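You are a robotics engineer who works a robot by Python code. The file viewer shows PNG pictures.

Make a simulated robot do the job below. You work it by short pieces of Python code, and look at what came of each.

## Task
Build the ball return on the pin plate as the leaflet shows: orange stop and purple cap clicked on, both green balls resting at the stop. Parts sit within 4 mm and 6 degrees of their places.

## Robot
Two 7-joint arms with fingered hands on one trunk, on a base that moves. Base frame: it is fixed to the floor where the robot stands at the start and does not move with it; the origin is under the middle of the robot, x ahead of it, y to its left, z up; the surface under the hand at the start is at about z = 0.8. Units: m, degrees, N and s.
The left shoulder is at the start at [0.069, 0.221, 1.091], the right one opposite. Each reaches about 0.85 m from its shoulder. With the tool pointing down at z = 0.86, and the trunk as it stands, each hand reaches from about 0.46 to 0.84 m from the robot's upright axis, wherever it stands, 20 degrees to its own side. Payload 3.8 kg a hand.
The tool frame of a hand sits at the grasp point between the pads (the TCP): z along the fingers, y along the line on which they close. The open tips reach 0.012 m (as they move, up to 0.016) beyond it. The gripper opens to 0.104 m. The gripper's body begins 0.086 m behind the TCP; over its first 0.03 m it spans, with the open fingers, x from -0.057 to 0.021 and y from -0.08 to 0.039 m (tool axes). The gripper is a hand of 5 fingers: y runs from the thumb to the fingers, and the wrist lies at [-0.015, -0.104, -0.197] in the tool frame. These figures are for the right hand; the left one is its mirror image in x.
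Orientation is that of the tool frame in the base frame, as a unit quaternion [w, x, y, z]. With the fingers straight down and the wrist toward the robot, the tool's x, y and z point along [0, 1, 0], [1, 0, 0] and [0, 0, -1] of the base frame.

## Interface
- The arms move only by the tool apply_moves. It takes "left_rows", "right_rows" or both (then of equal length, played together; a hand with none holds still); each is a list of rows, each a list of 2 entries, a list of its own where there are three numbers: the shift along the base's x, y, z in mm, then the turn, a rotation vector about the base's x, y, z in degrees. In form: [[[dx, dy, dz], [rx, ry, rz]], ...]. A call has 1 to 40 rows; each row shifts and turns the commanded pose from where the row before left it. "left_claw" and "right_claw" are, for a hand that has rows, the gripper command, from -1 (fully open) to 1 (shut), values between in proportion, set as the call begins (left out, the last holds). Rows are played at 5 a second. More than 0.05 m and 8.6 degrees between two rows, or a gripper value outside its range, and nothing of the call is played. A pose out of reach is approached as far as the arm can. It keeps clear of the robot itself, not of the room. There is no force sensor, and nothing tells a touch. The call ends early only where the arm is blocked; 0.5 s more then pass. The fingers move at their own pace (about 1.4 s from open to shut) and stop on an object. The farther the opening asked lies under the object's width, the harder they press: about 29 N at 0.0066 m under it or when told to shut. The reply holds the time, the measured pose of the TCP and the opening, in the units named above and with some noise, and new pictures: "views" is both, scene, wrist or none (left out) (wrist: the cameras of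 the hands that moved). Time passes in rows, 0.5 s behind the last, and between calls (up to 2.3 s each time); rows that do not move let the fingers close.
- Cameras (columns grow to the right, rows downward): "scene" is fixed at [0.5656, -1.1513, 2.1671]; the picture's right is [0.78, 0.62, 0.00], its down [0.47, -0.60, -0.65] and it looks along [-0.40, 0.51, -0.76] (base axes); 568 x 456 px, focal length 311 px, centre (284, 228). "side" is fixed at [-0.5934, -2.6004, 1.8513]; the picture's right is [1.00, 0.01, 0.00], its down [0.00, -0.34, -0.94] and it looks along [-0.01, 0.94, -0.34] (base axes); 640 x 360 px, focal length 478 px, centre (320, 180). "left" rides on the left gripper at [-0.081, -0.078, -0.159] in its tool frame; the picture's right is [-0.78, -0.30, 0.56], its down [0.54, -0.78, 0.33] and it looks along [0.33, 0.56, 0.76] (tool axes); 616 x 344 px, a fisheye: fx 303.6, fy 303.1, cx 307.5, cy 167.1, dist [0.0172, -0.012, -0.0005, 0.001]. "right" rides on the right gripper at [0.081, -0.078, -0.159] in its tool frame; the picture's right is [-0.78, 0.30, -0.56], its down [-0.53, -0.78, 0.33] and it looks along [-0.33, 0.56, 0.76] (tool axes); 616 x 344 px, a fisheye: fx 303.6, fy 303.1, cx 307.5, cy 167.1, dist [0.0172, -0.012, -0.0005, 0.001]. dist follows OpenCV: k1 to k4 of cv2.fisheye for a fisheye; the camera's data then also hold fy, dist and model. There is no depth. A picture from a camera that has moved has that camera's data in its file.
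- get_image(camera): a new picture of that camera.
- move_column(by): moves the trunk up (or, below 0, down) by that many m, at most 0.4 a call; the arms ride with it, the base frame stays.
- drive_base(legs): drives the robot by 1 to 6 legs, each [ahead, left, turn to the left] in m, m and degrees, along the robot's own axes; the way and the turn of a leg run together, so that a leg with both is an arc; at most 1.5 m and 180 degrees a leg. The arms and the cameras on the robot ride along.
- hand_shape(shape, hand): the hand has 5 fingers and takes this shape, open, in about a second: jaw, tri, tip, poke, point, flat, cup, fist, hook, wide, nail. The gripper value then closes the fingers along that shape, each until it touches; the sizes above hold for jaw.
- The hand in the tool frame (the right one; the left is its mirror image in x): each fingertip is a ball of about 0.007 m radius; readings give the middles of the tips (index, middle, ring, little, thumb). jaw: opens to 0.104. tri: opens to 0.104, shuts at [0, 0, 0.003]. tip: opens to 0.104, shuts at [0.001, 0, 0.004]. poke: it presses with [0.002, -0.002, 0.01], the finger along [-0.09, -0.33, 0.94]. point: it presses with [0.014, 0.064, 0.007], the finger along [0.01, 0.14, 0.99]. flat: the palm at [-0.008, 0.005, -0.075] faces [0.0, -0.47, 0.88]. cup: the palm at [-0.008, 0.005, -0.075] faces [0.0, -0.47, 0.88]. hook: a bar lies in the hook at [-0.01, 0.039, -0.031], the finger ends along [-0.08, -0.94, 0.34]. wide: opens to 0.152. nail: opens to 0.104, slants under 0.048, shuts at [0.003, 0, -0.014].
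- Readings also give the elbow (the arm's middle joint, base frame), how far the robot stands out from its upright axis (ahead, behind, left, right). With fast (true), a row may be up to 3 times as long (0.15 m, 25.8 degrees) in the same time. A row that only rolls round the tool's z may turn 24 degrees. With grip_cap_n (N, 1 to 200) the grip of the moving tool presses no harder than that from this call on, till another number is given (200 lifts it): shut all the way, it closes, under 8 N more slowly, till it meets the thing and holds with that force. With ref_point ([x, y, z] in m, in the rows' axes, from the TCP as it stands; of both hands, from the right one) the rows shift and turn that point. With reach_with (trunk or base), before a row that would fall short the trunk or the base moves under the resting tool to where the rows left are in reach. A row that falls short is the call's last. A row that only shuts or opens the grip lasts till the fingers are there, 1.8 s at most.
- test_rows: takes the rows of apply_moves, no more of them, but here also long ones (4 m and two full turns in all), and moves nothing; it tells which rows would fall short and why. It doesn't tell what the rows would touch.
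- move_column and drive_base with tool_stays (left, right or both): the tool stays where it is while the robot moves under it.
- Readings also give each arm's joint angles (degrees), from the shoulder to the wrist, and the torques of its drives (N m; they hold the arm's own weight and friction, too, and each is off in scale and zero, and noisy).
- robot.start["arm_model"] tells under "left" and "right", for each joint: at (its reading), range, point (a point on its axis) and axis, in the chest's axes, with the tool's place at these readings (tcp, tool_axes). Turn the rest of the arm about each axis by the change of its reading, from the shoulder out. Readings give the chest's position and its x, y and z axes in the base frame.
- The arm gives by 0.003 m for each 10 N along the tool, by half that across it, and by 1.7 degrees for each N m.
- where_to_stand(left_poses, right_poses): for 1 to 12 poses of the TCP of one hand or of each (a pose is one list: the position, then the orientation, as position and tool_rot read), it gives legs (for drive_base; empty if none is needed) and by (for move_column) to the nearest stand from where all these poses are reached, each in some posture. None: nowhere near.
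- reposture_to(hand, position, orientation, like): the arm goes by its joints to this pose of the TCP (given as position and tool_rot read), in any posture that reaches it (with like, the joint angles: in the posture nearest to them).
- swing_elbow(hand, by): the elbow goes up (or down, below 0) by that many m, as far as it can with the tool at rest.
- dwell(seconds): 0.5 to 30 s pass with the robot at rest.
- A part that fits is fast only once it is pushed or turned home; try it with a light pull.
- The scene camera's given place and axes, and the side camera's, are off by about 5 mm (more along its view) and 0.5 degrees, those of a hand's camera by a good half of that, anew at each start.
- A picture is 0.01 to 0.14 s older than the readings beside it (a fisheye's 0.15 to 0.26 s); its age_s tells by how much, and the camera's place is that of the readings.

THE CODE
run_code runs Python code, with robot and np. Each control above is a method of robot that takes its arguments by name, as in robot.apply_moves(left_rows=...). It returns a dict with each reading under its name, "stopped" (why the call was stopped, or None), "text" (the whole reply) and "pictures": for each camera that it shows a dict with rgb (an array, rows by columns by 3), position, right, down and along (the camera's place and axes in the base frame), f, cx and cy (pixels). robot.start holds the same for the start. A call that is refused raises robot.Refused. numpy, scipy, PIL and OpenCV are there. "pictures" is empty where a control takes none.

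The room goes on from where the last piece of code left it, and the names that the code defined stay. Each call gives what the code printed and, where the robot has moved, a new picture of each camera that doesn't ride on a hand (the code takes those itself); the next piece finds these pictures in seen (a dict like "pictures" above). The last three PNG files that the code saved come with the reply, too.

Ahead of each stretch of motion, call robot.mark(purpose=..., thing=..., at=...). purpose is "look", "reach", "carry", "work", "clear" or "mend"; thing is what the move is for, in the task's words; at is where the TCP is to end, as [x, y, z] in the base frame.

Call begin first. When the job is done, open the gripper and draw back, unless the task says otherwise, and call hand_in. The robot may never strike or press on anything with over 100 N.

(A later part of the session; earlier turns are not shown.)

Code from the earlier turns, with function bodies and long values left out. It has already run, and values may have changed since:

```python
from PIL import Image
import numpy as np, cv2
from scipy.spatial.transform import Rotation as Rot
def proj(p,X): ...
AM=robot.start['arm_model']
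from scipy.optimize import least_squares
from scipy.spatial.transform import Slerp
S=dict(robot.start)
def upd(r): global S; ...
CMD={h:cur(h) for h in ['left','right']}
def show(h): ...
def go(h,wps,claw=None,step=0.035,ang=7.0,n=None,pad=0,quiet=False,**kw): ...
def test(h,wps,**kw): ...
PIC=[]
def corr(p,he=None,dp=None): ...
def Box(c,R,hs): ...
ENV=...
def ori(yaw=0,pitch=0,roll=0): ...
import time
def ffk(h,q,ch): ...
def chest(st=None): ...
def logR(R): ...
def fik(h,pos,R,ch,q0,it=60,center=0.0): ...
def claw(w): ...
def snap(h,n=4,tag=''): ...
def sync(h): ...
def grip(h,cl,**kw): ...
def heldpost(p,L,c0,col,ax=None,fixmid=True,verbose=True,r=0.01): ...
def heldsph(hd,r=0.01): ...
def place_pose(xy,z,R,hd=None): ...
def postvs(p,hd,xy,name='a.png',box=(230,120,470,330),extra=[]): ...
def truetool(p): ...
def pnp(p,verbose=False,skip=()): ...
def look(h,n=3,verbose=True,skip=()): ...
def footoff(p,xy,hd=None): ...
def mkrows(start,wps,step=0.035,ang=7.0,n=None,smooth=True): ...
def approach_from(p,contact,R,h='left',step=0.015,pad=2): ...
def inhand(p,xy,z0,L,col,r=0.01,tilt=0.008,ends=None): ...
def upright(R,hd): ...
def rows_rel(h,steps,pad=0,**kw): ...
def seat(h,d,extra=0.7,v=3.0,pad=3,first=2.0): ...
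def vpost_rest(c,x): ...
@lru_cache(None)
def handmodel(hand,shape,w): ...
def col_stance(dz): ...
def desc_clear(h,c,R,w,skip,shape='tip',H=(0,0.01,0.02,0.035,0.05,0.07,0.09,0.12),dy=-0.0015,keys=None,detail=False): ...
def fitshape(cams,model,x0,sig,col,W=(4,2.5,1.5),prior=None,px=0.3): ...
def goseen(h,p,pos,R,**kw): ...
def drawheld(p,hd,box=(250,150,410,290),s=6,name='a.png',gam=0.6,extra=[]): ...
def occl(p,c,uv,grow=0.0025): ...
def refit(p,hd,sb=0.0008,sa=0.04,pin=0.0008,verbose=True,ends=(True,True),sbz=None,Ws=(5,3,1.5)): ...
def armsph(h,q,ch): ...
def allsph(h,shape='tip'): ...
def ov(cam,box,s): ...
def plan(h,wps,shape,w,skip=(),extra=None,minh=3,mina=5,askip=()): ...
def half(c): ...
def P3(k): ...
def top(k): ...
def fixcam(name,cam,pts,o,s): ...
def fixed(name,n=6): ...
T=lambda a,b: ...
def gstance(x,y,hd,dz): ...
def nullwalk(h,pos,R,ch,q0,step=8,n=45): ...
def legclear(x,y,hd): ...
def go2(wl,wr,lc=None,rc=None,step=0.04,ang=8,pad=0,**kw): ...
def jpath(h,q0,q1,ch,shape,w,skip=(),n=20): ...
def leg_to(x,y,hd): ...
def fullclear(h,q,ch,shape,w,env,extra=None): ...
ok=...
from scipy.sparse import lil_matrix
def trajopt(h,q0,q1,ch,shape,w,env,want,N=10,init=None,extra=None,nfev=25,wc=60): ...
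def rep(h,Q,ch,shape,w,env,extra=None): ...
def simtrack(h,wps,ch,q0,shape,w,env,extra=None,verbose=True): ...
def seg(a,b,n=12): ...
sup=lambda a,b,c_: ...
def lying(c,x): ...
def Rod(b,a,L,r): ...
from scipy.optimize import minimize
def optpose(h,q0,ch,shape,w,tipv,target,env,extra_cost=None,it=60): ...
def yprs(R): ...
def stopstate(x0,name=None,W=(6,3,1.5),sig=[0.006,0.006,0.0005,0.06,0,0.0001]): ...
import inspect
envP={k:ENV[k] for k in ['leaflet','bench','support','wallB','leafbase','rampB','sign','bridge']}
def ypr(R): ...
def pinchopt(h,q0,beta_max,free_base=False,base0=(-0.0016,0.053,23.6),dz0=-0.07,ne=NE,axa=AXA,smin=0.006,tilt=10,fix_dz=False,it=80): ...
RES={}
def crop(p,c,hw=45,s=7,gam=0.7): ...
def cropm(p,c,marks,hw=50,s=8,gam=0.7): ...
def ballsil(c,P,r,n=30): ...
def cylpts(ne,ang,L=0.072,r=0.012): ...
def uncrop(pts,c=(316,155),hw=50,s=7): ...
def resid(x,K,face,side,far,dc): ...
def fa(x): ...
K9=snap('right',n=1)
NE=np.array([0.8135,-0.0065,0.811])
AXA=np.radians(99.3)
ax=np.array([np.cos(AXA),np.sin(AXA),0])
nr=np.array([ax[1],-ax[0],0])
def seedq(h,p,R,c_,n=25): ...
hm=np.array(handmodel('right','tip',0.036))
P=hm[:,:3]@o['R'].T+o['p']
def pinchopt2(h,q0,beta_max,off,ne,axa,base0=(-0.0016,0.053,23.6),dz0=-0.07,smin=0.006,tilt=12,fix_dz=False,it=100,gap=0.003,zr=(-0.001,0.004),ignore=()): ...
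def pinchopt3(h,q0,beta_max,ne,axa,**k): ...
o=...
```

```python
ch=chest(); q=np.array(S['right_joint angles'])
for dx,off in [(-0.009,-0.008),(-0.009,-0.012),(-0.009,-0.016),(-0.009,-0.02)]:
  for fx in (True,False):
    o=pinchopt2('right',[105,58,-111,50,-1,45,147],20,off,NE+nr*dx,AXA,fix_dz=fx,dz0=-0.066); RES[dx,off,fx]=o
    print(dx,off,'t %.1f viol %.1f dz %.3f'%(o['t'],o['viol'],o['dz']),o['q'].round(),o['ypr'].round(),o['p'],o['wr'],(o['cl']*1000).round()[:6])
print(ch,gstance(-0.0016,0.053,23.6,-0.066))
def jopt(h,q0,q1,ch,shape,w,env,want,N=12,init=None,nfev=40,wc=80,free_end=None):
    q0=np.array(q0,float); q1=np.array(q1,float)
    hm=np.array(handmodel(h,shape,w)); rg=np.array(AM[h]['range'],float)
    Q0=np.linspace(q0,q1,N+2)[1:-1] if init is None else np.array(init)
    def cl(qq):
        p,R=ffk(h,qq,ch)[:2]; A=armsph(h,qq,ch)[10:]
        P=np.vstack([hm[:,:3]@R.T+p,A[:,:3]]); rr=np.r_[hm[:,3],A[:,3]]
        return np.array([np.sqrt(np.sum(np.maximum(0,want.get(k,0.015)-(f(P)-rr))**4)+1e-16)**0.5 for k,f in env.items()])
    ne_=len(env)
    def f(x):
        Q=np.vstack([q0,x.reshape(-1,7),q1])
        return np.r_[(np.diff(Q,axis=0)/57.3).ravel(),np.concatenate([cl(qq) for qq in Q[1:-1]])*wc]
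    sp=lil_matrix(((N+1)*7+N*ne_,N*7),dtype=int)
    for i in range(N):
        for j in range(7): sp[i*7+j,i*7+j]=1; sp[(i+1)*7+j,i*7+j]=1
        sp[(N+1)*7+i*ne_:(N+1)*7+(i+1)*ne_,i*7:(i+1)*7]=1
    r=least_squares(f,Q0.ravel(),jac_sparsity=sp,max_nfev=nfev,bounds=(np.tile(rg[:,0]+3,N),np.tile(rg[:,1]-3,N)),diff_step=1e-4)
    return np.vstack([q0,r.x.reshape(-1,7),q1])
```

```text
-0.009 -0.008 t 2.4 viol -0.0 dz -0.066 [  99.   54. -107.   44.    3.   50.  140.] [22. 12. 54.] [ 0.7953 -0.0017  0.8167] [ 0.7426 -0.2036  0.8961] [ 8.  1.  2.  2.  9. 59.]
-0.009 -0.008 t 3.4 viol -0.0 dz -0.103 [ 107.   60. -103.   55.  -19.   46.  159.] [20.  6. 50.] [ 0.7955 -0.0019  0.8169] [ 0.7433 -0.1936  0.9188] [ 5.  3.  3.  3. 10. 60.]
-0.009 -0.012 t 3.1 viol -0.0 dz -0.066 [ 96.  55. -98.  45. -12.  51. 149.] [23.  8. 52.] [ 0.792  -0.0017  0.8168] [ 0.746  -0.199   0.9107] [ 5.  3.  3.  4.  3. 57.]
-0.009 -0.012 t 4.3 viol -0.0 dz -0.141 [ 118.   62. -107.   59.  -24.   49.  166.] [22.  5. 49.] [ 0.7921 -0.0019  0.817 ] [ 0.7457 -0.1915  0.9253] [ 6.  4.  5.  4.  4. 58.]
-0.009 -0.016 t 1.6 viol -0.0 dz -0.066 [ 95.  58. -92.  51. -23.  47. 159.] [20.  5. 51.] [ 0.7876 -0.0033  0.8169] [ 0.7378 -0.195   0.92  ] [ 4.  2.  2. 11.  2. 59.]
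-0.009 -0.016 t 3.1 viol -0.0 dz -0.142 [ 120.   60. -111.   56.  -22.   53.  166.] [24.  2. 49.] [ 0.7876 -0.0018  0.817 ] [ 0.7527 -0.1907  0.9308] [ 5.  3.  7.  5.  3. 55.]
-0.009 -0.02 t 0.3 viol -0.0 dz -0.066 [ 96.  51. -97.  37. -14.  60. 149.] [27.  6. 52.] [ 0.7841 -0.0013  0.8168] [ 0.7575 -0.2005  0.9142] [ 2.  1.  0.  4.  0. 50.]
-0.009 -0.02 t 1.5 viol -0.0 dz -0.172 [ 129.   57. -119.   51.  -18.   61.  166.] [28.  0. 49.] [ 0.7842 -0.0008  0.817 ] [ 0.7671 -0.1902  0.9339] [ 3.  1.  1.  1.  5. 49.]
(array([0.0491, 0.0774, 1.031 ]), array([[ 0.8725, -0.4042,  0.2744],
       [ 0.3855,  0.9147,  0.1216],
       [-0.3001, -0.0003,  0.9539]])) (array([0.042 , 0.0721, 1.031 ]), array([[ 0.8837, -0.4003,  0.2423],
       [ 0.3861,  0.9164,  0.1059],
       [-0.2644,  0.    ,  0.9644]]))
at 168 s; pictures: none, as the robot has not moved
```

```python
p0,R0_=CMD['right']
w1=p0-nr*0.004+ax*0.003; w2=w1-nr*0.008; w3=w2-nr*0.006+[0,0,0.003]; w4=w3-nr*0.001+[0,0,0.011]
wps=[(w1,R0_,0.003),(w2,R0_,0.003),(w3,R0_,0.003),(w4,R0_,0.005)]
print(simtrack('right',[(w[0],w[1]) for w in wps],ch,q,'tip',0.104,envP))
robot.mark(purpose='mend',thing='orange stop',at=list(map(float,w4)))
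go('right',wps,step=0.003,pad=4)
K10=snap('right',n=3)
tp_=K10['tcp']+K10['R']@K10['tips'][0]; c=corr(K10); print(tp_)
Image.fromarray(np.rot90(cropm(K10,(306,160),[(ballsil(c,tp_,0.007),(0,255,0)),(proj(c,cylpts(NE-nr*0.009,AXA)),(0,255,255))],hw=60,s=7))).save('cmp.png')
```

```text
[ 0.826 -0.048  0.822] [ 90.  63. -76.  56. -34.  53.  44.] True {'leaflet': 15, 'bench': 6, 'support': 12, 'wallB': 10, 'leafbase': 26}
[ 0.818 -0.049  0.822] [ 90.  65. -76.  60. -33.  51.  45.] True {'leaflet': 16, 'bench': 6, 'support': 4, 'wallB': 18, 'leafbase': 26}
[ 0.812 -0.05   0.825] [ 90.  67. -76.  62. -33.  51.  46.] True {'leaflet': 15, 'bench': 9, 'support': -1, 'wallB': 24, 'leafbase': 29}
[ 0.811 -0.05   0.836] [ 91.  67. -76.  63. -34.  51.  47.] True {'leaflet': 9, 'bench': 20, 'support': 1, 'wallB': 25}
-0.0010440667301034462
right t 171.5 pos [ 0.8098 -0.0505  0.8363] err mm [-1.1 -0.6  0.6] rot err [-0.3 -0.3  0.3] w 0.0927 q [90.7, 67.7, -75.9, 63.5, -34.8, 51.1, 47.1] elbow [0.396, -0.2942, 0.9842] tq [15.9, 1.61, 7.07, 0.08, 0.93, 0.03, -0.32] stopped None
[0.7901 0.0056 0.8402]
at 172 s; pictures: scene, side, cmp.png
```

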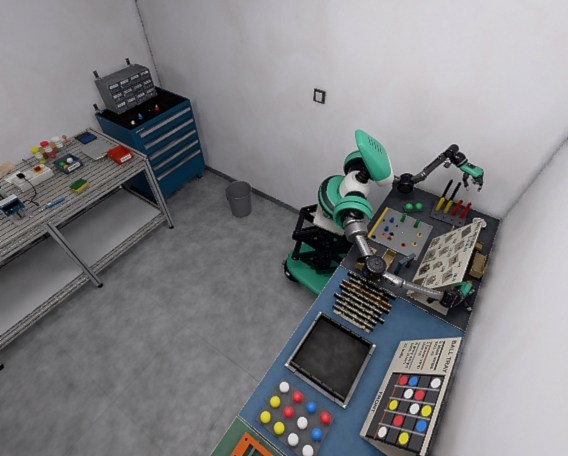

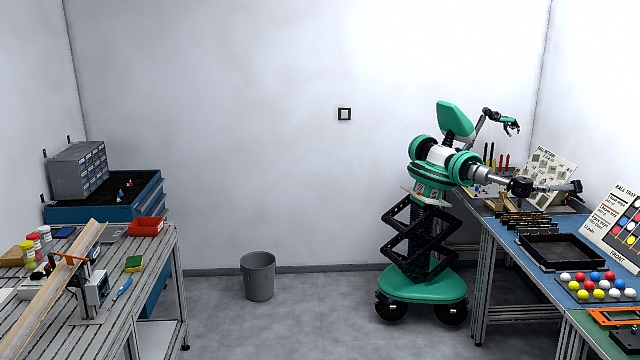

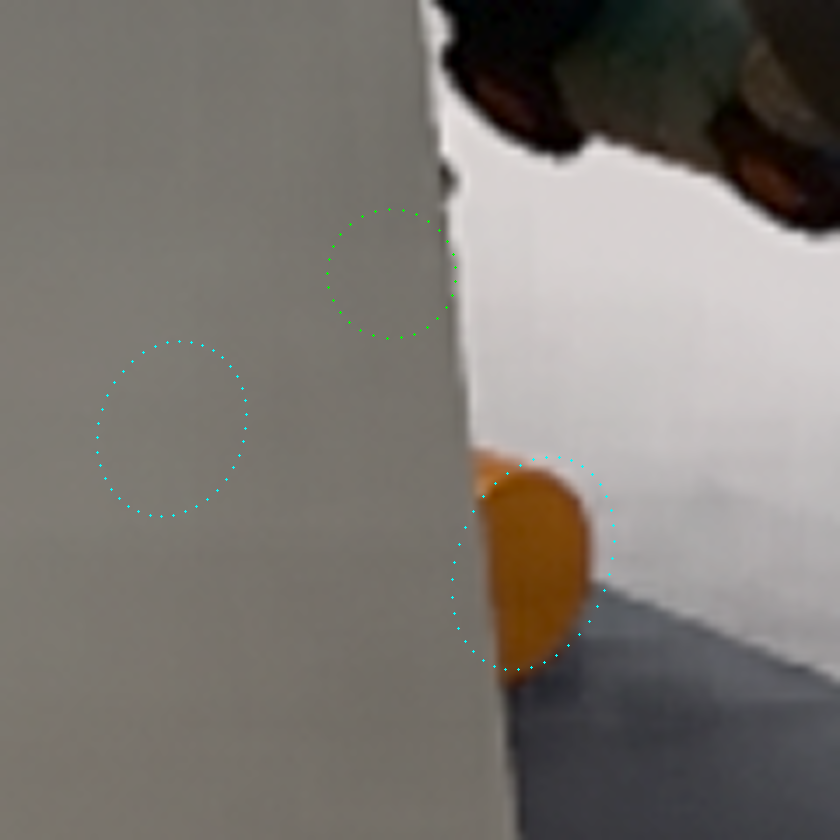

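```python
ch=chest(); q=np.array(S['right_joint angles'])
NE2=NE-nr*0.013+np.array([-0.001,-0.001,0]); print(NE2)
_gs=gstance
def gstance_fixed(*a): return ch
gstance=gstance_fixed
for off in (-0.006,-0.009,-0.012):
    o=pinchopt2('right',[105,58,-111,50,-1,45,147],22,off,NE2,AXA,fix_dz=True,dz0=-0.066,smin=0.005); RES['f',off]=o
    print(off,'t %.1f viol %.1f'%(o['t'],o['viol']),o['q'].round(),o['ypr'].round(),o['p'],o['wr'],(o['cl']*1000).round()[:6],o['w'])
gstance=_gs
o=RES['f',-0.009]
envQ=dict(envP); envQ['stop']=Rod(NE2,ax,0.072,0.012)
print(envQ['stop'](np.array([NE2+ax*0.03+[0,0,0.02]])))
# pre-pinch pose: drawn back along the hand and up
Rg=o['R']; pg=o['p']
for back,up in [(0.02,0.008),(0.025,0.015),(0.03,0.015),(0.04,0.02)]:
  for lx in (0,0.005):
    pp=pg-np.array([0.0,1,0])*back+[lx,0,up]
    qq=fik('right',pp,Rg,ch,o['q'])[0]
    print(back,up,lx,qq.round(),(fullclear('right',qq,ch,'tip',0.05,envQ)*1000).round())
```

```text
[ 0.7997 -0.0096  0.811 ]
-0.006 t 3.5 viol -0.0 [ 108.   57. -116.   50.    1.   48.  144.] [23.  8. 51.] [ 0.7926 -0.0035  0.8169] [ 0.7456 -0.1995  0.913 ] [ 6.  4.  4.  4.  9. 61.] 0.042
-0.009 t 4.0 viol -0.0 [ 107.   57. -113.   48.   -2.   50.  145.] [24.  8. 51.] [ 0.7897 -0.0034  0.8169] [ 0.7481 -0.1996  0.9148] [ 6.  3.  4.  4.  4. 59.] 0.047999999999999994
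-0.012 t 2.4 viol -0.0 [ 105.   56. -107.   47.  -11.   52.  151.] [25.  5. 50.] [ 0.7873 -0.0036  0.8169] [ 0.7517 -0.1972  0.9222] [ 4.  2. 10.  5.  2. 58.] 0.054
[0.008]
0.02 0.008 0 [ 108.   58. -113.   47.   -3.   53.  145.] [ 14.  11.  15.   6.   9.  78. 173.  92.   5.]
0.02 0.008 0.005 [ 107.   56. -113.   44.   -2.   54.  145.] [ 18.  11.  20.   1.  12.  79. 174.  84.   9.]
0.025 0.015 0 [ 109.   59. -113.   47.   -3.   54.  146.] [ 10.  18.  16.   6.  16.  83. 168.  96.  11.]
0.025 0.015 0.005 [ 108.   57. -113.   44.   -3.   55.  145.] [ 15.  18.  21.   1.  18.  84. 168.  88.  14.]
0.03 0.015 0 [ 108.   59. -113.   47.   -3.   54.  145.] [ 10.  18.  16.   6.  16.  88. 163.  97.  12.]
0.03 0.015 0.005 [ 108.   57. -113.   44.   -3.   56.  145.] [ 14.  18.  21.   1.  17.  89. 163.  89.  15.]
0.04 0.02 0 [ 109.   59. -113.   46.   -4.   56.  146.] [  7.  23.  16.   7.  21.  98. 153. 100.  21.]
0.04 0.02 0.005 [ 108.   58. -113.   43.   -3.   57.  145.] [ 11.  23.  21.   2.  22.  98. 153.  91.  24.]
at 172 s; pictures: none, as the robot has not moved
```

```python
o=RES['f',-0.009]; Rg=o['R']; pg=o['p']
Rpre=ori(22,9,52); ppre=pg+np.array([0.002,-0.028,0.013])
for seed_ in ([107,57,-113,48,-2,50,145],[95,60,-90,48,-20,50,158],[90,60,-76,48,-35,50,165]):
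    qq=fik('right',ppre,Rpre,ch,np.array(seed_,float))[0]
    print(qq.round(),(fullclear('right',qq,ch,'tip',0.05,envQ)*1000).round())
q1=fik('right',ppre,Rpre,ch,np.array([100,58,-100,48,-12,50,152.]))[0]
want=dict(leaflet=0.02,support=0.02,wallB=0.014,bench=0.014,stop=0.014,leafbase=0.012)
t0=time.time()
best_=None
for bump in ([0,0,0,0,0,0,0],[0,0,0,0,0,-25,0],[0,8,0,10,0,-30,0]):
    N=14; u_=np.linspace(0,1,N+2)[1:-1]
    init=np.linspace(q,q1,N+2)[1:-1]+np.outer(np.sin(np.pi*u_),bump)
    Q=jopt('right',q,q1,ch,'tip',0.06,envQ,want,N=N,init=init,nfev=40,wc=60)
    cl=np.array([fullclear('right',qq,ch,'tip',0.06,envQ) for qq in np.vstack([np.linspace(Q[i],Q[i+1],3)[1:] for i in range(len(Q)-1)])])
    print(bump,(cl[2:-2].min(0)*1000).round(),np.abs(np.diff(Q,axis=0)).sum(0).round(),round(time.time()-t0))
    sc_=cl[2:-2].min()
    if best_ is None or sc_>best_[0]: best_=(sc_,Q)
Q=best_[1]
for qq in Q:
    p,R=ffk('right',qq,ch)[:2]; print(qq.round(),p,ypr(R).round(),(fullclear('right',qq,ch,'tip',0.06,envQ)*1000).round()[[0,1,2,3,4,8]])
```

```text
[ 108.   60. -112.   49.   -1.   51.  144.] [ 10.  16.  17.   7.  14.  87. 165. 102.  13.]
[ 95.  61. -88.  49. -19.  52. 152.] [ 10.  16.  17.   7.  14.  87. 164.  95.  13.]
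[ 86.  61. -73.  49. -30.  54. 156.] [ 10.  16.  17.   7.  14.  87. 163.  89.  13.]
[0, 0, 0, 0, 0, 0, 0] [  6.   7.  16.   7.  12.  49. 162.  60.  -1.] [ 30.  22.  31.  35.  81.  35. 101.] 15
[0, 0, 0, 0, 0, -25, 0] [ -6.   9.  16.   2.  12.  55. 132.  92.   5.] [ 16.  20.  24.  25.  90.  41. 106.] 29
[0, 8, 0, 10, 0, -30, 0] [-11.  -3.  15.   3.  12.  59. 120.  98.  12.] [ 22.  27.  27.  27.  84.  43. 118.] 41
[ 91.  68. -76.  64. -35.  51.  47.] [ 0.8118 -0.0514  0.838 ] [111.   6. -51.] [ 9. 25.  2. 30. 42. 11.]
[ 92.  68. -76.  61. -33.  49.  52.] [ 0.8279 -0.0737  0.8463] [104.  10. -49.] [20. 30. 20. 21. 51. 37.]
[ 92.  67. -78.  60. -32.  48.  56.] [ 0.8292 -0.0652  0.8388] [101.  13. -46.] [20. 21. 20. 21. 48. 29.]
[ 92.  65. -79.  59. -31.  47.  59.] [ 0.8306 -0.0574  0.8347] [ 99.  16. -43.] [20. 15. 23. 20. 48. 26.]
[ 93.  64. -79.  57. -29.  47.  61.] [ 0.8334 -0.0544  0.8354] [ 96.  19. -41.] [20. 14. 28. 14. 50. 29.]
[ 93.  64. -79.  56. -28.  48.  62.] [ 0.8317 -0.0499  0.8362] [ 96.  21. -40.] [20. 14. 28. 14. 52. 28.]
[ 92.  63. -79.  54. -25.  50.  62.] [ 0.8289 -0.0422  0.8382] [ 96.  24. -38.] [20. 14. 28. 14. 53. 29.]
[ 91.  61. -78.  52. -19.  53.  63.] [ 0.8232 -0.0285  0.8422] [ 95.  31. -33.] [19. 14. 29. 13. 54. 35.]
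[ 87.  58. -76.  47.  -7.  58.  68.] [ 0.8121 -0.0089  0.8485] [ 88.  45. -21.] [16. 13. 25. 12. 47. 18.]
[ 83.  54. -77.  41.   8.  64. 102.] [0.785  0.0055 0.847 ] [35. 46. 48.] [ 7. 12. 17.  8. 12. 16.]
[ 85.  56. -82.  45.  14.  59. 120.] [0.7834 0.0122 0.8604] [21. 32. 68.] [10. 12. 16.  8. 14. 30.]
[ 86.  59. -86.  49.  17.  55. 132.] [0.7868 0.0058 0.8644] [14. 20. 77.] [15. 13. 18. 10. 15. 30.]
[ 88.  60. -90.  51.  16.  52. 138.] [ 0.7905 -0.0032  0.8566] [13. 14. 77.] [19. 17. 19. 12. 17. 32.]
[ 91.  61. -92.  51.  12.  51. 143.] [ 0.7916 -0.0113  0.854 ] [13. 11. 74.] [19. 18. 19. 12. 25. 37.]
[ 94.  61. -94.  50.   6.  51. 147.] [ 0.7915 -0.0148  0.8514] [15.  9. 70.] [18. 18. 18. 12. 35. 33.]
[100.  61. -99.  49. -12.  52. 149.] [ 0.7917 -0.0314  0.8299] [22.  9. 52.] [10. 15. 12.  7. 12. 16.]
at 172 s; pictures: none, as the robot has not moved
```

```python
WV=np.array([-0.015,-0.104,-0.197])
p0,R0_=CMD['right']
wr0=p0+R0_@WV; wr1=ppre+Rpre@WV
hm6=np.array(handmodel('right','tip',0.06))
def smooth(u,a,b): 
    t=np.clip((u-a)/(b-a),0,1); return t*t*(3-2*t)
def rollpath(x,n=40):
    u=np.linspace(0,1,n); e=smooth(u,x[0],x[1]); out=[]
    sl=Slerp([0,1],Rot.from_matrix([R0_,Rpre]))
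    b=np.sin(np.pi*u); b1=np.sin(np.pi*u**0.5)**1*(1-u)
    for i in range(n):
        R=Rot.from_rotvec(np.array(x[5:8])*b[i]).as_matrix()@sl(e[i]).as_matrix()
        wr=wr0+(wr1-wr0)*smooth(u[i],0.1,0.9)+np.array(x[2:5])*b[i]+np.array([x[8],0,0])*b1[i]
        out.append((wr-R@WV,R))
    return out
def hcl(path,env=envQ,hm=hm6):
    P=np.array([hm[:,:3]@R.T+p for p,R in path]); n=len(path)
    return np.array([(f(P.reshape(-1,3)).reshape(n,-1)-hm[:,3]).min(1) for f in env.values()]).T
wantv=np.array([want.get(k,0.03) for k in envQ]); wantv[0]=0.025; wantv[3]=0.02
def cost(x):
    path=rollpath(x); c=hcl(path); n=len(c)
    ramp=np.minimum(1,np.minimum(np.arange(n),np.arange(n)[::-1])/8.)[:,None]
    end=np.where(np.arange(n)[:,None]<n/2,np.minimum(c[0],wantv),np.minimum(c[-1],wantv))
    wv_=end+(wantv-end)*ramp
    reach=np.array([np.linalg.norm(p+R@WV-np.array([0.1726,-0.1097,1.0188])) for p,R in path])
    return np.r_[(np.maximum(0,wv_-c)*100).ravel(),np.maximum(0,reach-0.60)*100,np.array(x[2:5])*3,np.array(x[5:8])*0.5,x[8]*3]
r=least_squares(cost,[0.15,0.8,-0.02,-0.11,0.0,0,0,0,0.02],bounds=([0.05,0.6,-0.1,-0.2,-0.1,-.5,-.5,-.5,0],[0.4,0.9,0.1,0,0.1,.5,.5,.5,0.06]),diff_step=1e-3,x_scale=[.1,.1,.01,.01,.01,.1,.1,.1,.01],max_nfev=40)
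print(r.x,r.cost)
path=rollpath(r.x,41)
qq=q.copy()
for i,(p,R) in enumerate(path):
    o_=fik('right',p,R,ch,qq); qq=o_[0]
    if i%2==0: print(i,o_[1],qq.round(),p,(fullclear('right',qq,ch,'tip',0.06,envQ)*1000).round()[[0,1,2,3,4,6,7,8]])
```

```text
[ 0.4     0.9    -0.0304 -0.1469 -0.01    0.5     0.5    -0.365   0.0085] 0.5327277281224237
0 True [ 90.  68. -76.  64. -35.  51.  47.] [ 0.8109 -0.0499  0.8357] [  9.  22.   1.  31.  40. 177. 124.   8.]
2 True [ 90.  69. -75.  61. -31.  52.  50.] [ 0.8113 -0.0687  0.8399] [ 23.  23.   6.  35.  46. 155. 129.  25.]
4 True [ 89.  70. -74.  61. -27.  54.  53.] [ 0.8085 -0.0875  0.8442] [ 24.  24.  10.  42.  51. 134. 138.  45.]
6 True [ 88.  72. -74.  59. -23.  55.  56.] [ 0.8059 -0.1061  0.848 ] [ 27.  25.  15.  46.  48. 113. 146.  64.]
8 True [ 87.  73. -73.  58. -20.  56.  59.] [ 0.8041 -0.1239  0.8508] [ 35.  25.  28.  45.  45.  95. 152.  83.]
10 True [ 86.  74. -73.  56. -17.  57.  62.] [ 0.8031 -0.1406  0.8526] [ 44.  25.  42.  43.  42.  78. 156. 101.]
12 True [ 85.  74. -73.  54. -14.  58.  64.] [ 0.8028 -0.1555  0.8533] [ 54.  24.  54.  42.  39.  63. 157. 116.]
14 True [ 85.  74. -73.  51. -13.  60.  66.] [ 0.8032 -0.1681  0.8529] [ 63.  22.  66.  40.  39.  51. 157. 129.]
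16 True [ 84.  74. -73.  49. -11.  61.  67.] [ 0.8039 -0.1779  0.8515] [ 70.  20.  75.  38.  40.  42. 156. 139.]
18 True [ 84.  73. -73.  47. -10.  62.  71.] [ 0.8034 -0.1834  0.8498] [ 74.  17.  82.  36.  39.  35. 153. 145.]
20 True [ 85.  72. -74.  45.  -9.  63.  79.] [ 0.8007 -0.1834  0.8489] [ 72.  15.  89.  31.  32.  31. 149. 147.]
22 True [ 85.  72. -76.  44.  -8.  63.  91.] [ 0.7968 -0.1786  0.8495] [ 68.  16.  92.  27.  22.  30. 145. 146.]
24 True [ 86.  71. -77.  43.  -7.  63. 105.] [ 0.7933 -0.1697  0.852 ] [ 63.  20.  82.  23.  18.  33. 142. 142.]
26 True [ 87.  70. -79.  43.  -7.  62. 120.] [ 0.7911 -0.1578  0.8557] [ 59.  28.  65.  21.  25.  40. 138. 134.]
28 True [ 88.  69. -81.  43.  -7.  61. 134.] [ 0.7906 -0.1436  0.8592] [ 54.  36.  48.  21.  33.  50. 134. 124.]
30 True [ 90.  68. -83.  44.  -7.  60. 146.] [ 0.7915 -0.1276  0.8612] [ 48.  40.  32.  21.  41.  64. 130. 111.]
32 True [ 91.  67. -85.  45.  -8.  58. 155.] [ 0.7928 -0.1098  0.8606] [ 41.  31.  20.  18.  45.  80. 125.  94.]
34 True [ 92.  66. -87.  47. -10.  57. 160.] [ 0.7935 -0.0905  0.8568] [ 32.  24.  16.  14.  44. 100. 120.  75.]
36 True [ 93.  65. -87.  48. -13.  55. 159.] [ 0.7927 -0.0704  0.8494] [ 16.  20.  15.  13.  36. 121. 113.  54.]
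38 True [ 94.  63. -88.  49. -16.  54. 155.] [ 0.7916 -0.0506  0.8399] [ 10.  18.  13.  13.  24. 142. 105.  33.]
40 True [ 95.  61. -89.  49. -19.  52. 151.] [ 0.7917 -0.0314  0.8299] [ 10.  15.  12.   7.  12. 164.  95.  16.]
at 172 s; pictures: none, as the robot has not moved
```

```python
xx=[0.3,0.85,-0.028,-0.118,-0.003,0.25,0.25,-0.15,0.028]
path=rollpath(xx,49)
qq=q.copy(); CL=[]
for i,(p,R) in enumerate(path):
    o_=fik('right',p,R,ch,qq); qq=o_[0]; CL.append(fullclear('right',qq,ch,'tip',0.104 if i<3 else 0.06,envQ))
    if i%3==0: print(i,o_[1],qq.round(),p,(CL[-1]*1000).round()[[0,1,2,3,4,6,7,8]])
CL=np.array(CL)
stp=[np.linalg.norm(path[i+1][0]-path[i][0])*1000 for i in range(48)]; an=[np.degrees(np.linalg.norm(logR(path[i+1][1]@path[i][1].T))) for i in range(48)]
print(np.round(stp),np.round(an,1))
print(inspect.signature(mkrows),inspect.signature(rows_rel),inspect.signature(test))
```

```text
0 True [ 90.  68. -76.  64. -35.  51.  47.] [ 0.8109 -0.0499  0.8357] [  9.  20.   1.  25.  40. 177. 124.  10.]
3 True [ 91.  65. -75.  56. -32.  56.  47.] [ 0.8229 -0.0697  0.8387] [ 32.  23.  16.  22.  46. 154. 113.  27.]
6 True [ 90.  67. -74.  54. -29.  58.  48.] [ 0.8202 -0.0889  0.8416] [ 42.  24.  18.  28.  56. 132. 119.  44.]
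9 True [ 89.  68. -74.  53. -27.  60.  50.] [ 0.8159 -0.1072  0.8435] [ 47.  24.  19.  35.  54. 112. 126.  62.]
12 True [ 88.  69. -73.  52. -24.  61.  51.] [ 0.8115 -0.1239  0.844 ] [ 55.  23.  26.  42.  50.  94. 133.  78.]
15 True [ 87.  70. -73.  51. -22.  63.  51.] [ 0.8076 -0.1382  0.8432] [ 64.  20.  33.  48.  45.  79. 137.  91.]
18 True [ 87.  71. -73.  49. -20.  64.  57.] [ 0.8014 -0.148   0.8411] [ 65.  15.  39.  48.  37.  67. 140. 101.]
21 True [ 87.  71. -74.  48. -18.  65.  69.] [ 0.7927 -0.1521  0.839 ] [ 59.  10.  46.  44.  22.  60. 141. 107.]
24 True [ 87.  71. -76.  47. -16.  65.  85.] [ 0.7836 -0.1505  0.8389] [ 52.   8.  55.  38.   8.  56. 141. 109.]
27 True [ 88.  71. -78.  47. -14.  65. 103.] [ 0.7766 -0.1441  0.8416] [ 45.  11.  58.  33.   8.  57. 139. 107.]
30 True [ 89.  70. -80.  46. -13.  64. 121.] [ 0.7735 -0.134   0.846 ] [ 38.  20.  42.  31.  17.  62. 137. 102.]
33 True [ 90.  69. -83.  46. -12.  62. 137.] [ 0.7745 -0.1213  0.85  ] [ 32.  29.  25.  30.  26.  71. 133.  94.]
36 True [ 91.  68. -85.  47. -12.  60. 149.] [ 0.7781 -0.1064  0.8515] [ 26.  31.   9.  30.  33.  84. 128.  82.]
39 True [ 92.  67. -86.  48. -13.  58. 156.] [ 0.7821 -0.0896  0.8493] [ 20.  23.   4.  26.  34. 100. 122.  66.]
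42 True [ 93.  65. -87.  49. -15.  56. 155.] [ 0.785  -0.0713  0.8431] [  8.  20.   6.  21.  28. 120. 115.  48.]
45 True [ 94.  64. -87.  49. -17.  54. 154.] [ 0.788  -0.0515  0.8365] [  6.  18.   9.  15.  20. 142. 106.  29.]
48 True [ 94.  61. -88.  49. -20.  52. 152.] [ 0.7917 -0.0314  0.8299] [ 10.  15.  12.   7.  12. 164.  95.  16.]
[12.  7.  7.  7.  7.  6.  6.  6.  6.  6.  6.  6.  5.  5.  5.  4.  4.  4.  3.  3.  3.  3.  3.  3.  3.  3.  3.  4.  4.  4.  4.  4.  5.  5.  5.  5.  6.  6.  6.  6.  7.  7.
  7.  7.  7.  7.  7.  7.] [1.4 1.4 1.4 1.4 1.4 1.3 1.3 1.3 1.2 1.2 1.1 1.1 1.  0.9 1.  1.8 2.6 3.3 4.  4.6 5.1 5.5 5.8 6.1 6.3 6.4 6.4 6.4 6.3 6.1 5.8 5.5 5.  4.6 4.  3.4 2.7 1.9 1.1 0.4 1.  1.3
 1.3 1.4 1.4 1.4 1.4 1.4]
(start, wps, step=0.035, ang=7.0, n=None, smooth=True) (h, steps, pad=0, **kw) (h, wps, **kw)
at 172 s; pictures: none, as the robot has not moved
```

```python
r=least_squares(cost,[0.35,0.88,-0.028,-0.118,-0.005,0.4,0.4,-0.3,0.025],bounds=([0.05,0.6,-0.1,-0.12,-0.1,-.5,-.5,-.5,0.022],[0.4,0.92,0.1,0,0.1,.5,.5,.5,0.06]),diff_step=1e-3,x_scale=[.1,.1,.01,.01,.01,.1,.1,.1,.01],max_nfev=40)
print(r.x,r.cost)
path=rollpath(r.x,41)
qq=q.copy(); CL=[]
for i,(p,R) in enumerate(path):
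    o_=fik('right',p,R,ch,qq); qq=o_[0]; CL.append(fullclear('right',qq,ch,'tip',0.104 if i<3 else 0.06,envQ))
    if i%2==0: print(i,o_[1],qq.round(),p,(CL[-1]*1000).round()[[0,1,2,3,4,6,7,8]])
CL=np.array(CL)
stp=[np.linalg.norm(path[i+1][0]-path[i][0])*1000 for i in range(40)]; an=[np.degrees(np.linalg.norm(logR(path[i+1][1]@path[i][1].T))) for i in range(40)]
print(np.round(stp),np.round(an,1))
```

```text
[ 0.1876  0.9055 -0.0202 -0.12    0.0003  0.5     0.5    -0.2728  0.022 ] 0.7207631988577393
0 True [ 90.  68. -76.  64. -35.  51.  47.] [ 0.8109 -0.0499  0.8357] [  9.  20.   1.  25.  40. 177. 124.  10.]
2 True [ 91.  66. -75.  58. -31.  55.  50.] [ 0.8189 -0.0632  0.8416] [ 27.  20.  14.  21.  47. 158. 116.  22.]
4 True [ 90.  67. -74.  56. -28.  56.  53.] [ 0.8173 -0.0765  0.8479] [ 28.  28.  19.  31.  56. 141. 119.  40.]
6 True [ 89.  68. -74.  54. -24.  58.  56.] [ 0.8146 -0.0897  0.8539] [ 27.  30.  24.  37.  60. 124. 124.  56.]
8 True [ 89.  69. -73.  53. -21.  59.  59.] [ 0.8122 -0.1026  0.859 ] [ 28.  33.  28.  36.  59. 109. 128.  71.]
10 True [ 88.  69. -73.  51. -19.  61.  65.] [ 0.8089 -0.1142  0.863 ] [ 30.  34.  37.  33.  55.  95. 132.  85.]
12 True [ 88.  70. -73.  50. -16.  62.  72.] [ 0.8047 -0.1236  0.8665] [ 33.  35.  49.  30.  49.  83. 134.  97.]
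14 True [ 88.  70. -74.  48. -14.  63.  81.] [ 0.8002 -0.1307  0.8698] [ 36.  36.  61.  27.  43.  72. 135. 108.]
16 True [ 88.  70. -75.  47. -11.  63.  92.] [ 0.7958 -0.1353  0.8732] [ 40.  39.  65.  24.  40.  64. 135. 116.]
18 True [ 89.  70. -76.  45. -10.  64. 103.] [ 0.7921 -0.1375  0.8769] [ 44.  43.  59.  21.  41.  58. 134. 123.]
20 True [ 89.  69. -77.  44.  -8.  64. 114.] [ 0.7895 -0.1372  0.8804] [ 48.  49.  53.  20.  46.  55. 133. 126.]
22 True [ 90.  69. -79.  43.  -7.  64. 125.] [ 0.788  -0.1348  0.8832] [ 50.  55.  46.  19.  52.  54. 131. 126.]
24 True [ 90.  68. -80.  43.  -6.  64. 135.] [ 0.7876 -0.1301  0.8848] [ 52.  61.  38.  20.  58.  57. 129. 123.]
26 True [ 91.  68. -81.  43.  -6.  63. 144.] [ 0.788  -0.1231  0.8847] [ 51.  65.  31.  21.  63.  63. 126. 117.]
28 True [ 91.  67. -83.  43.  -7.  62. 152.] [ 0.7889 -0.114   0.8826] [ 47.  54.  24.  22.  64.  71. 124. 108.]
30 True [ 92.  67. -84.  44.  -8.  61. 157.] [ 0.7899 -0.1028  0.8783] [ 42.  45.  19.  19.  63.  82. 121.  95.]
32 True [ 92.  66. -85.  45.  -9.  60. 161.] [ 0.7906 -0.0897  0.8719] [ 34.  36.  18.  17.  59.  96. 117.  81.]
34 True [ 93.  65. -86.  46. -11.  58. 161.] [ 0.7907 -0.0754  0.8634] [ 25.  29.  17.  15.  51. 112. 113.  64.]
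36 True [ 94.  64. -87.  48. -13.  56. 159.] [ 0.7904 -0.0604  0.8532] [ 13.  24.  15.  14.  39. 129. 108.  47.]
38 True [ 94.  63. -88.  49. -16.  54. 155.] [ 0.7904 -0.0456  0.8416] [ 10.  20.  13.  12.  26. 146. 102.  29.]
40 True [ 95.  61. -88.  49. -19.  52. 151.] [ 0.7917 -0.0314  0.8299] [ 10.  15.  12.   7.  12. 164.  95.  16.]
[10.  7.  7.  7.  7.  7.  7.  7.  7.  6.  6.  5.  5.  4.  4.  3.  3.  3.  2.  2.  2.  2.  2.  3.  3.  4.  4.  5.  6.  6.  7.  8.  8.  9.  9.  9.  9.  9.  9.  9.] [3.4 3.4 3.3 3.3 3.2 3.1 3.  2.9 3.5 4.  4.5 5.  5.4 5.7 5.9 6.1 6.2 6.2 6.2 6.1 6.  5.8 5.5 5.2 4.8 4.4 4.  3.5 2.9 2.3 1.8 1.2 0.9 1.2 1.8 2.6 3.3 3.3 3.4 3.4]
at 172 s; pictures: none, as the robot has not moved
```

```python
def play(h,path,claw=None,pad=3,run=True,**kw):
    p,R=CMD[h]; rows=[]
    for p1,R1 in path:
        rows.append([list(map(float,(p1-p)*1000)),list(map(float,np.degrees(Rot.from_matrix(R1@R.T).as_rotvec())))]); p,R=p1,R1
    rows+=[[[0,0,0],[0,0,0]]]*pad
    if not run: return robot.test_rows(**{h+'_rows':rows[:40]})
    for i in range(0,len(rows),40):
        a={h+'_rows':rows[i:i+40]}
        if claw is not None: a[h+'_claw']=claw
        r_=robot.apply_moves(**a,**kw); upd(r_)
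        if r_['stopped']: 
            sync(h); show(h); return r_
    CMD[h]=(np.array(p),np.array(R)); show(h); return r_
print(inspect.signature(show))
tr=play('right',path[1:36],run=False,pad=0); print(tr['text'][:300])
```

```text
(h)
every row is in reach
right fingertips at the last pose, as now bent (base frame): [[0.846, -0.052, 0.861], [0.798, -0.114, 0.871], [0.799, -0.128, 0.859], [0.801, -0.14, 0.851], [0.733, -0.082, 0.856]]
at 174 s; pictures: scene, side
```

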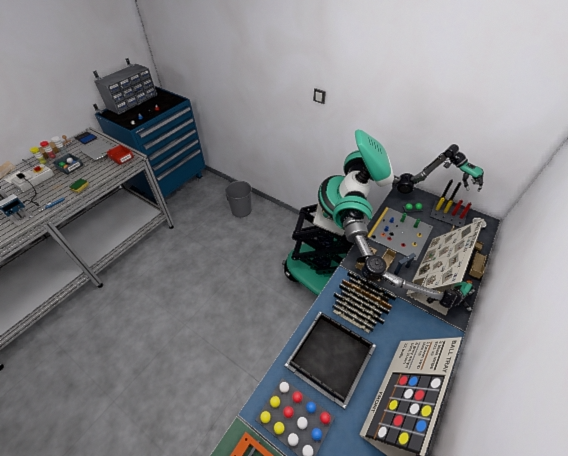

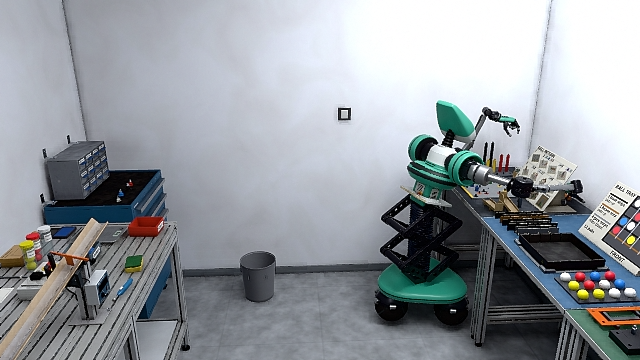

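```python
robot.mark(purpose='mend',thing='orange stop',at=list(map(float,path[35][0])))
play('right',path[1:36],claw=claw(0.05),pad=4)
K11=snap('right',n=4)
c=corr(K11)
im=np.array(K11['rgb']); im=(255*(im/255.)**0.7).astype(np.uint8); im=cv2.resize(im,None,fx=2,fy=2,interpolation=cv2.INTER_CUBIC).copy()
def drawpts(im,c,P,col,s=2,r=1):
    for m in np.atleast_2d(proj(c,np.array(P))):
        if np.all(np.isfinite(m)): cv2.circle(im,(int((m[0]+.5)*s),int((m[1]+.5)*s)),r,col,-1)
def boxedges(f,n=40):
    d={k:v.cell_contents for k,v in zip(f.__code__.co_freevars,f.__closure__)}; R,c_,h_=d['R'],np.array(d['c']),np.array(d['hs']); out=[]
    for a in range(3):
        for s1 in (-1,1):
            for s2 in (-1,1):
                L=np.zeros((n,3)); L[:,a]=np.linspace(-1,1,n); L[:,(a+1)%3]=s1; L[:,(a+2)%3]=s2; out.append((L*h_)@R.T+c_)
    return np.vstack(out)
def front(c,P): return P[((P-c['position'])@c['along'])/np.linalg.norm(P-c['position'],axis=1)>0.3]
drawpts(im,c,cylpts(NE2,AXA),(0,255,255))
drawpts(im,c,front(c,boxedges(ENV['support'])),(255,0,0))
drawpts(im,c,front(c,boxedges(ENV['bench'],300)),(0,255,0))
drawpts(im,c,front(c,boxedges(ENV['leaflet'])),(0,0,255))
Image.fromarray(im).save('k11.png')
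print((fullclear('right',np.array(S['right_joint angles']),chest(),'tip',0.05,envQ)*1000).round(),chest()[0])
```

```text
right t 182.0 pos [ 0.7899 -0.0663  0.8581] err mm [-0.7  1.6 -0.4] rot err [-0.1 -0.  -0.2] w 0.0499 q [92.5, 64.2, -85.7, 46.7, -12.6, 56.8, 160.9] elbow [0.4094, -0.2766, 0.9865] tq [16.69, 2.24, 5.84, -0.4, 1.03, 0.35, -0.41] stopped None
[ 17.  27.  22.  16.  46. 126. 121. 109.  55.] [0.0492 0.0778 1.0331]
at 182 s; pictures: scene, side, k11.png
```

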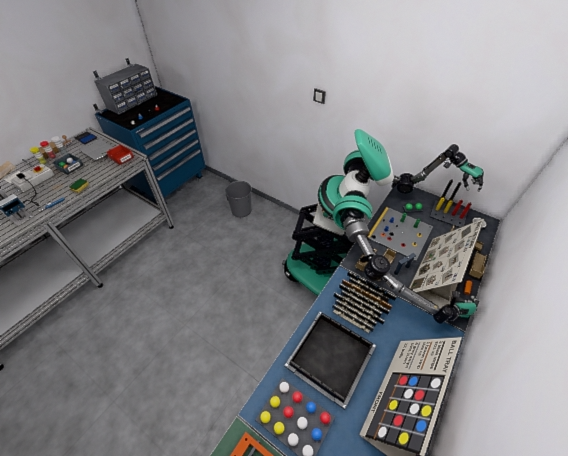

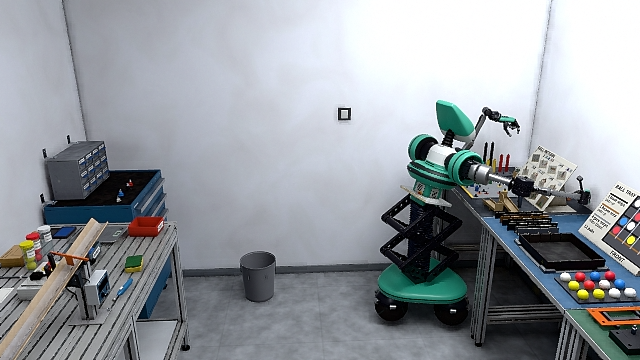

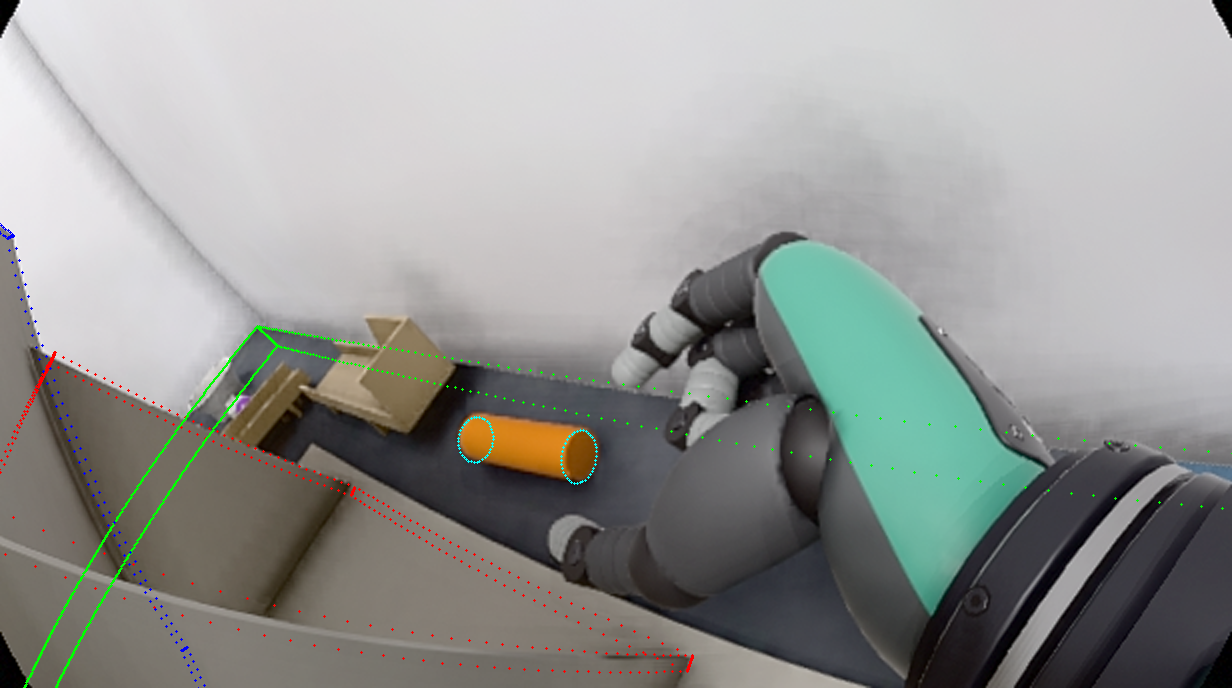

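```python
d_={k:v.cell_contents for k,v in zip(ENV['support'].__code__.co_freevars,ENV['support'].__closure__)}
Rs_,cs_=d_['R'],np.array(d_['c'])
g1=Box(cs_+Rs_@np.array([-0.027,-0.124,0]),Rs_,[0.03,0.002,0.10]); g2=Box(cs_+Rs_@np.array([-0.027,0.124,0]),Rs_,[0.03,0.002,0.10])
g3=Box(cs_+Rs_@np.array([-0.07,-0.124,-0.05]),Rs_,[0.05,0.002,0.06]); g4=Box(cs_+Rs_@np.array([-0.07,0.124,-0.05]),Rs_,[0.05,0.002,0.06])
SUP_OLD=ENV['support']
ENV['support']=lambda P:np.minimum(np.minimum(g1(P),g2(P)),np.minimum(g3(P),g4(P)))
envP['support']=ENV['support']; envQ['support']=ENV['support']
c=corr(K11)
o_=fitshape([c],lying,np.array([*NE2,AXA,0.072,0.012]),[0.006,0.006,0.0015,0.06,0.002,0.0003],'o')
print(o_[0],o_[1],np.degrees(o_[0][3]))
x3=o_[0]
Image.fromarray(np.hstack([cropm(K11,(265,222),[(proj(c,cylpts(x3[:3],x3[3],x3[4],x3[5])),(0,255,255))],hw=45,s=8),cropm(K11,(185,188),[],hw=45,s=8)])).save('cmp.png')
NE3=x3[:3].copy(); AX3=x3[3]
ch=chest(); gstance=gstance_fixed
for off in (-0.004,-0.008,-0.012,-0.016):
    o=pinchopt2('right',[95,58,-88,48,-19,50,150],22,off,NE3,AX3,fix_dz=True,dz0=-0.066,smin=0.006); RES['g',off]=o
    print(off,'t %.1f viol %.1f'%(o['t'],o['viol']),o['q'].round(),o['ypr'].round(),o['p'],o['wr'],(o['cl']*1000).round()[:6],o['w'])
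gstance=_gs
```

```text
[ 0.8012 -0.0097  0.811   1.7255  0.0719  0.012 ] [0.0005 0.0014 0.0014 0.0042 0.002  0.0001] 98.86112221817255
-0.004 t 3.2 viol -0.0 [ 94.  59. -88.  51. -23.  47. 156.] [20.  7. 51.] [ 0.7961 -0.0029  0.8169] [ 0.7427 -0.1959  0.9156] [ 5.  3.  3.  3. 13. 62.] 0.038
-0.008 t 3.8 viol -0.0 [ 94.  58. -88.  49. -23.  50. 154.] [23.  7. 51.] [ 0.7921 -0.0027  0.8169] [ 0.7459 -0.197   0.9167] [ 6.  4.  4.  4.  7. 59.] 0.046
-0.012 t 2.7 viol -0.0 [ 96.  57. -91.  48. -23.  52. 156.] [24.  5. 50.] [ 0.7887 -0.0028  0.8169] [ 0.7499 -0.1962  0.9214] [ 5.  3.  8.  5.  3. 57.] 0.054
-0.016 t 2.3 viol -0.0 [ 94.  57. -85.  47. -29.  54. 159.] [25.  4. 50.] [ 0.7842 -0.0031  0.8169] [ 0.7508 -0.1956  0.9249] [ 4.  2.  9.  7.  2. 55.] 0.062
at 182 s; pictures: cmp.png
```

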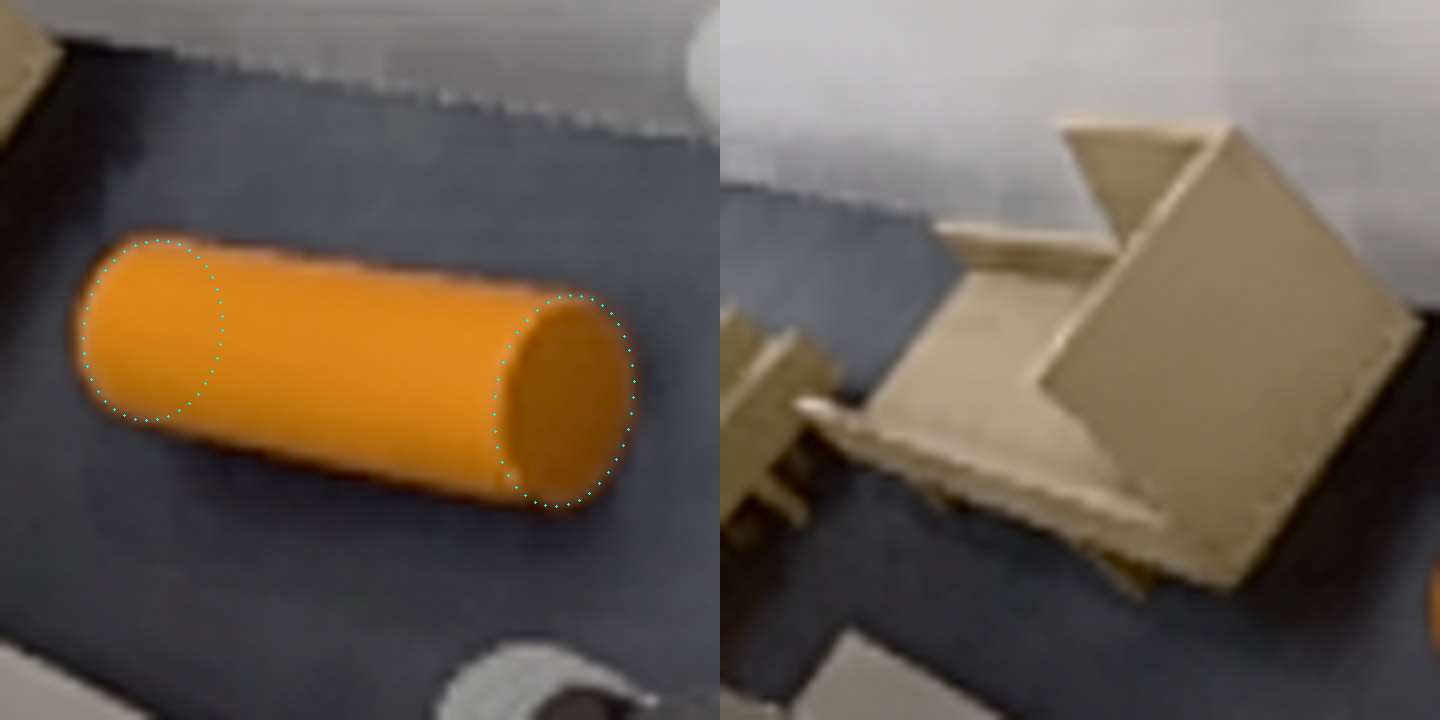

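```python
PIC['K11']=K11
o=RES['g',-0.008]; Rg=o['R']; pg=o['p'].copy()
envQ['stop']=Rod(NE3,np.array([np.cos(AX3),np.sin(AX3),0]),0.072,0.012)
def densify(h,wps,step,ang=3.0):
    p,R=CMD[h]; out=[]
    for w in wps:
        p1,R1=w[0],w[1]; st=w[2] if len(w)>2 else step
        n=max(1,int(np.ceil(max(np.linalg.norm(p1-p)/st,np.degrees(np.linalg.norm(logR(R1@R.T)))/ang)-1e-6)))
        sl=Slerp([0,1],Rot.from_matrix([R,R1]))
        out+=[(p+(p1-p)*k/n,sl(k/n).as_matrix()) for k in range(1,n+1)]; p,R=p1,R1
    return out
def chk(h,path,shape,w,env,every=1,extra=None,ch_=None,q0=None,verbose=True):
    c_=ch_ or chest(); qq=np.array(S[h+'_joint angles'],float) if q0 is None else np.array(q0,float); CL=[]; ok=True
    for i,(p,R) in enumerate(path):
        o_=fik(h,p,R,c_,qq); qq=o_[0]; ok&=bool(o_[1]); CL.append(fullclear(h,qq,c_,shape,w,env,extra) if extra is not None else fullclear(h,qq,c_,shape,w,env))
        if verbose and (i%every==0 or i==len(path)-1): print(i,o_[1],qq.round(),p,{k:int(round(v*1000)) for k,v in zip(env,CL[-1]) if v<0.03})
    return ok,np.array(CL),qq
pA=pg+np.array([0.0015,-0.030,0.011]); RA=ori(22,10,53)
pB=pg+np.array([0.001,-0.014,0.003]); RB_=ori(22.5,8,51.5)
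path=densify('right',[(pA,RA,0.007),(pB,RB_,0.004)],0.005)
ok,CL,qq=chk('right',path,'tip',0.05,envQ)
if ok and CL.min()>0.004:
    robot.mark(purpose='mend',thing='orange stop',at=list(map(float,pB)))
    play('right',path,pad=4)
    K12=snap('right',n=4); c=corr(K12)
    o_=fitshape([c],lying,x3,[0.006,0.006,0.0015,0.06,0.002,0.0003],'o'); print(o_[0],o_[1])
    im=cv2.resize((255*(np.array(K12['rgb'])/255.)**0.7).astype(np.uint8),None,fx=2,fy=2,interpolation=cv2.INTER_CUBIC).copy()
    drawpts(im,c,cylpts(NE3,AX3),(0,255,255)); drawpts(im,c,front(c,boxedges(g1)),(255,0,0)); Image.fromarray(im).save('k12.png')
```

```text
Traceback (most recent call last):
  File "code118", line 1, in <module>
    PIC['K11']=K11
    ~~~^^^^^^^
TypeError: list indices must be integers or slices, not str
at 182 s; pictures: none, as the robot has not moved
```

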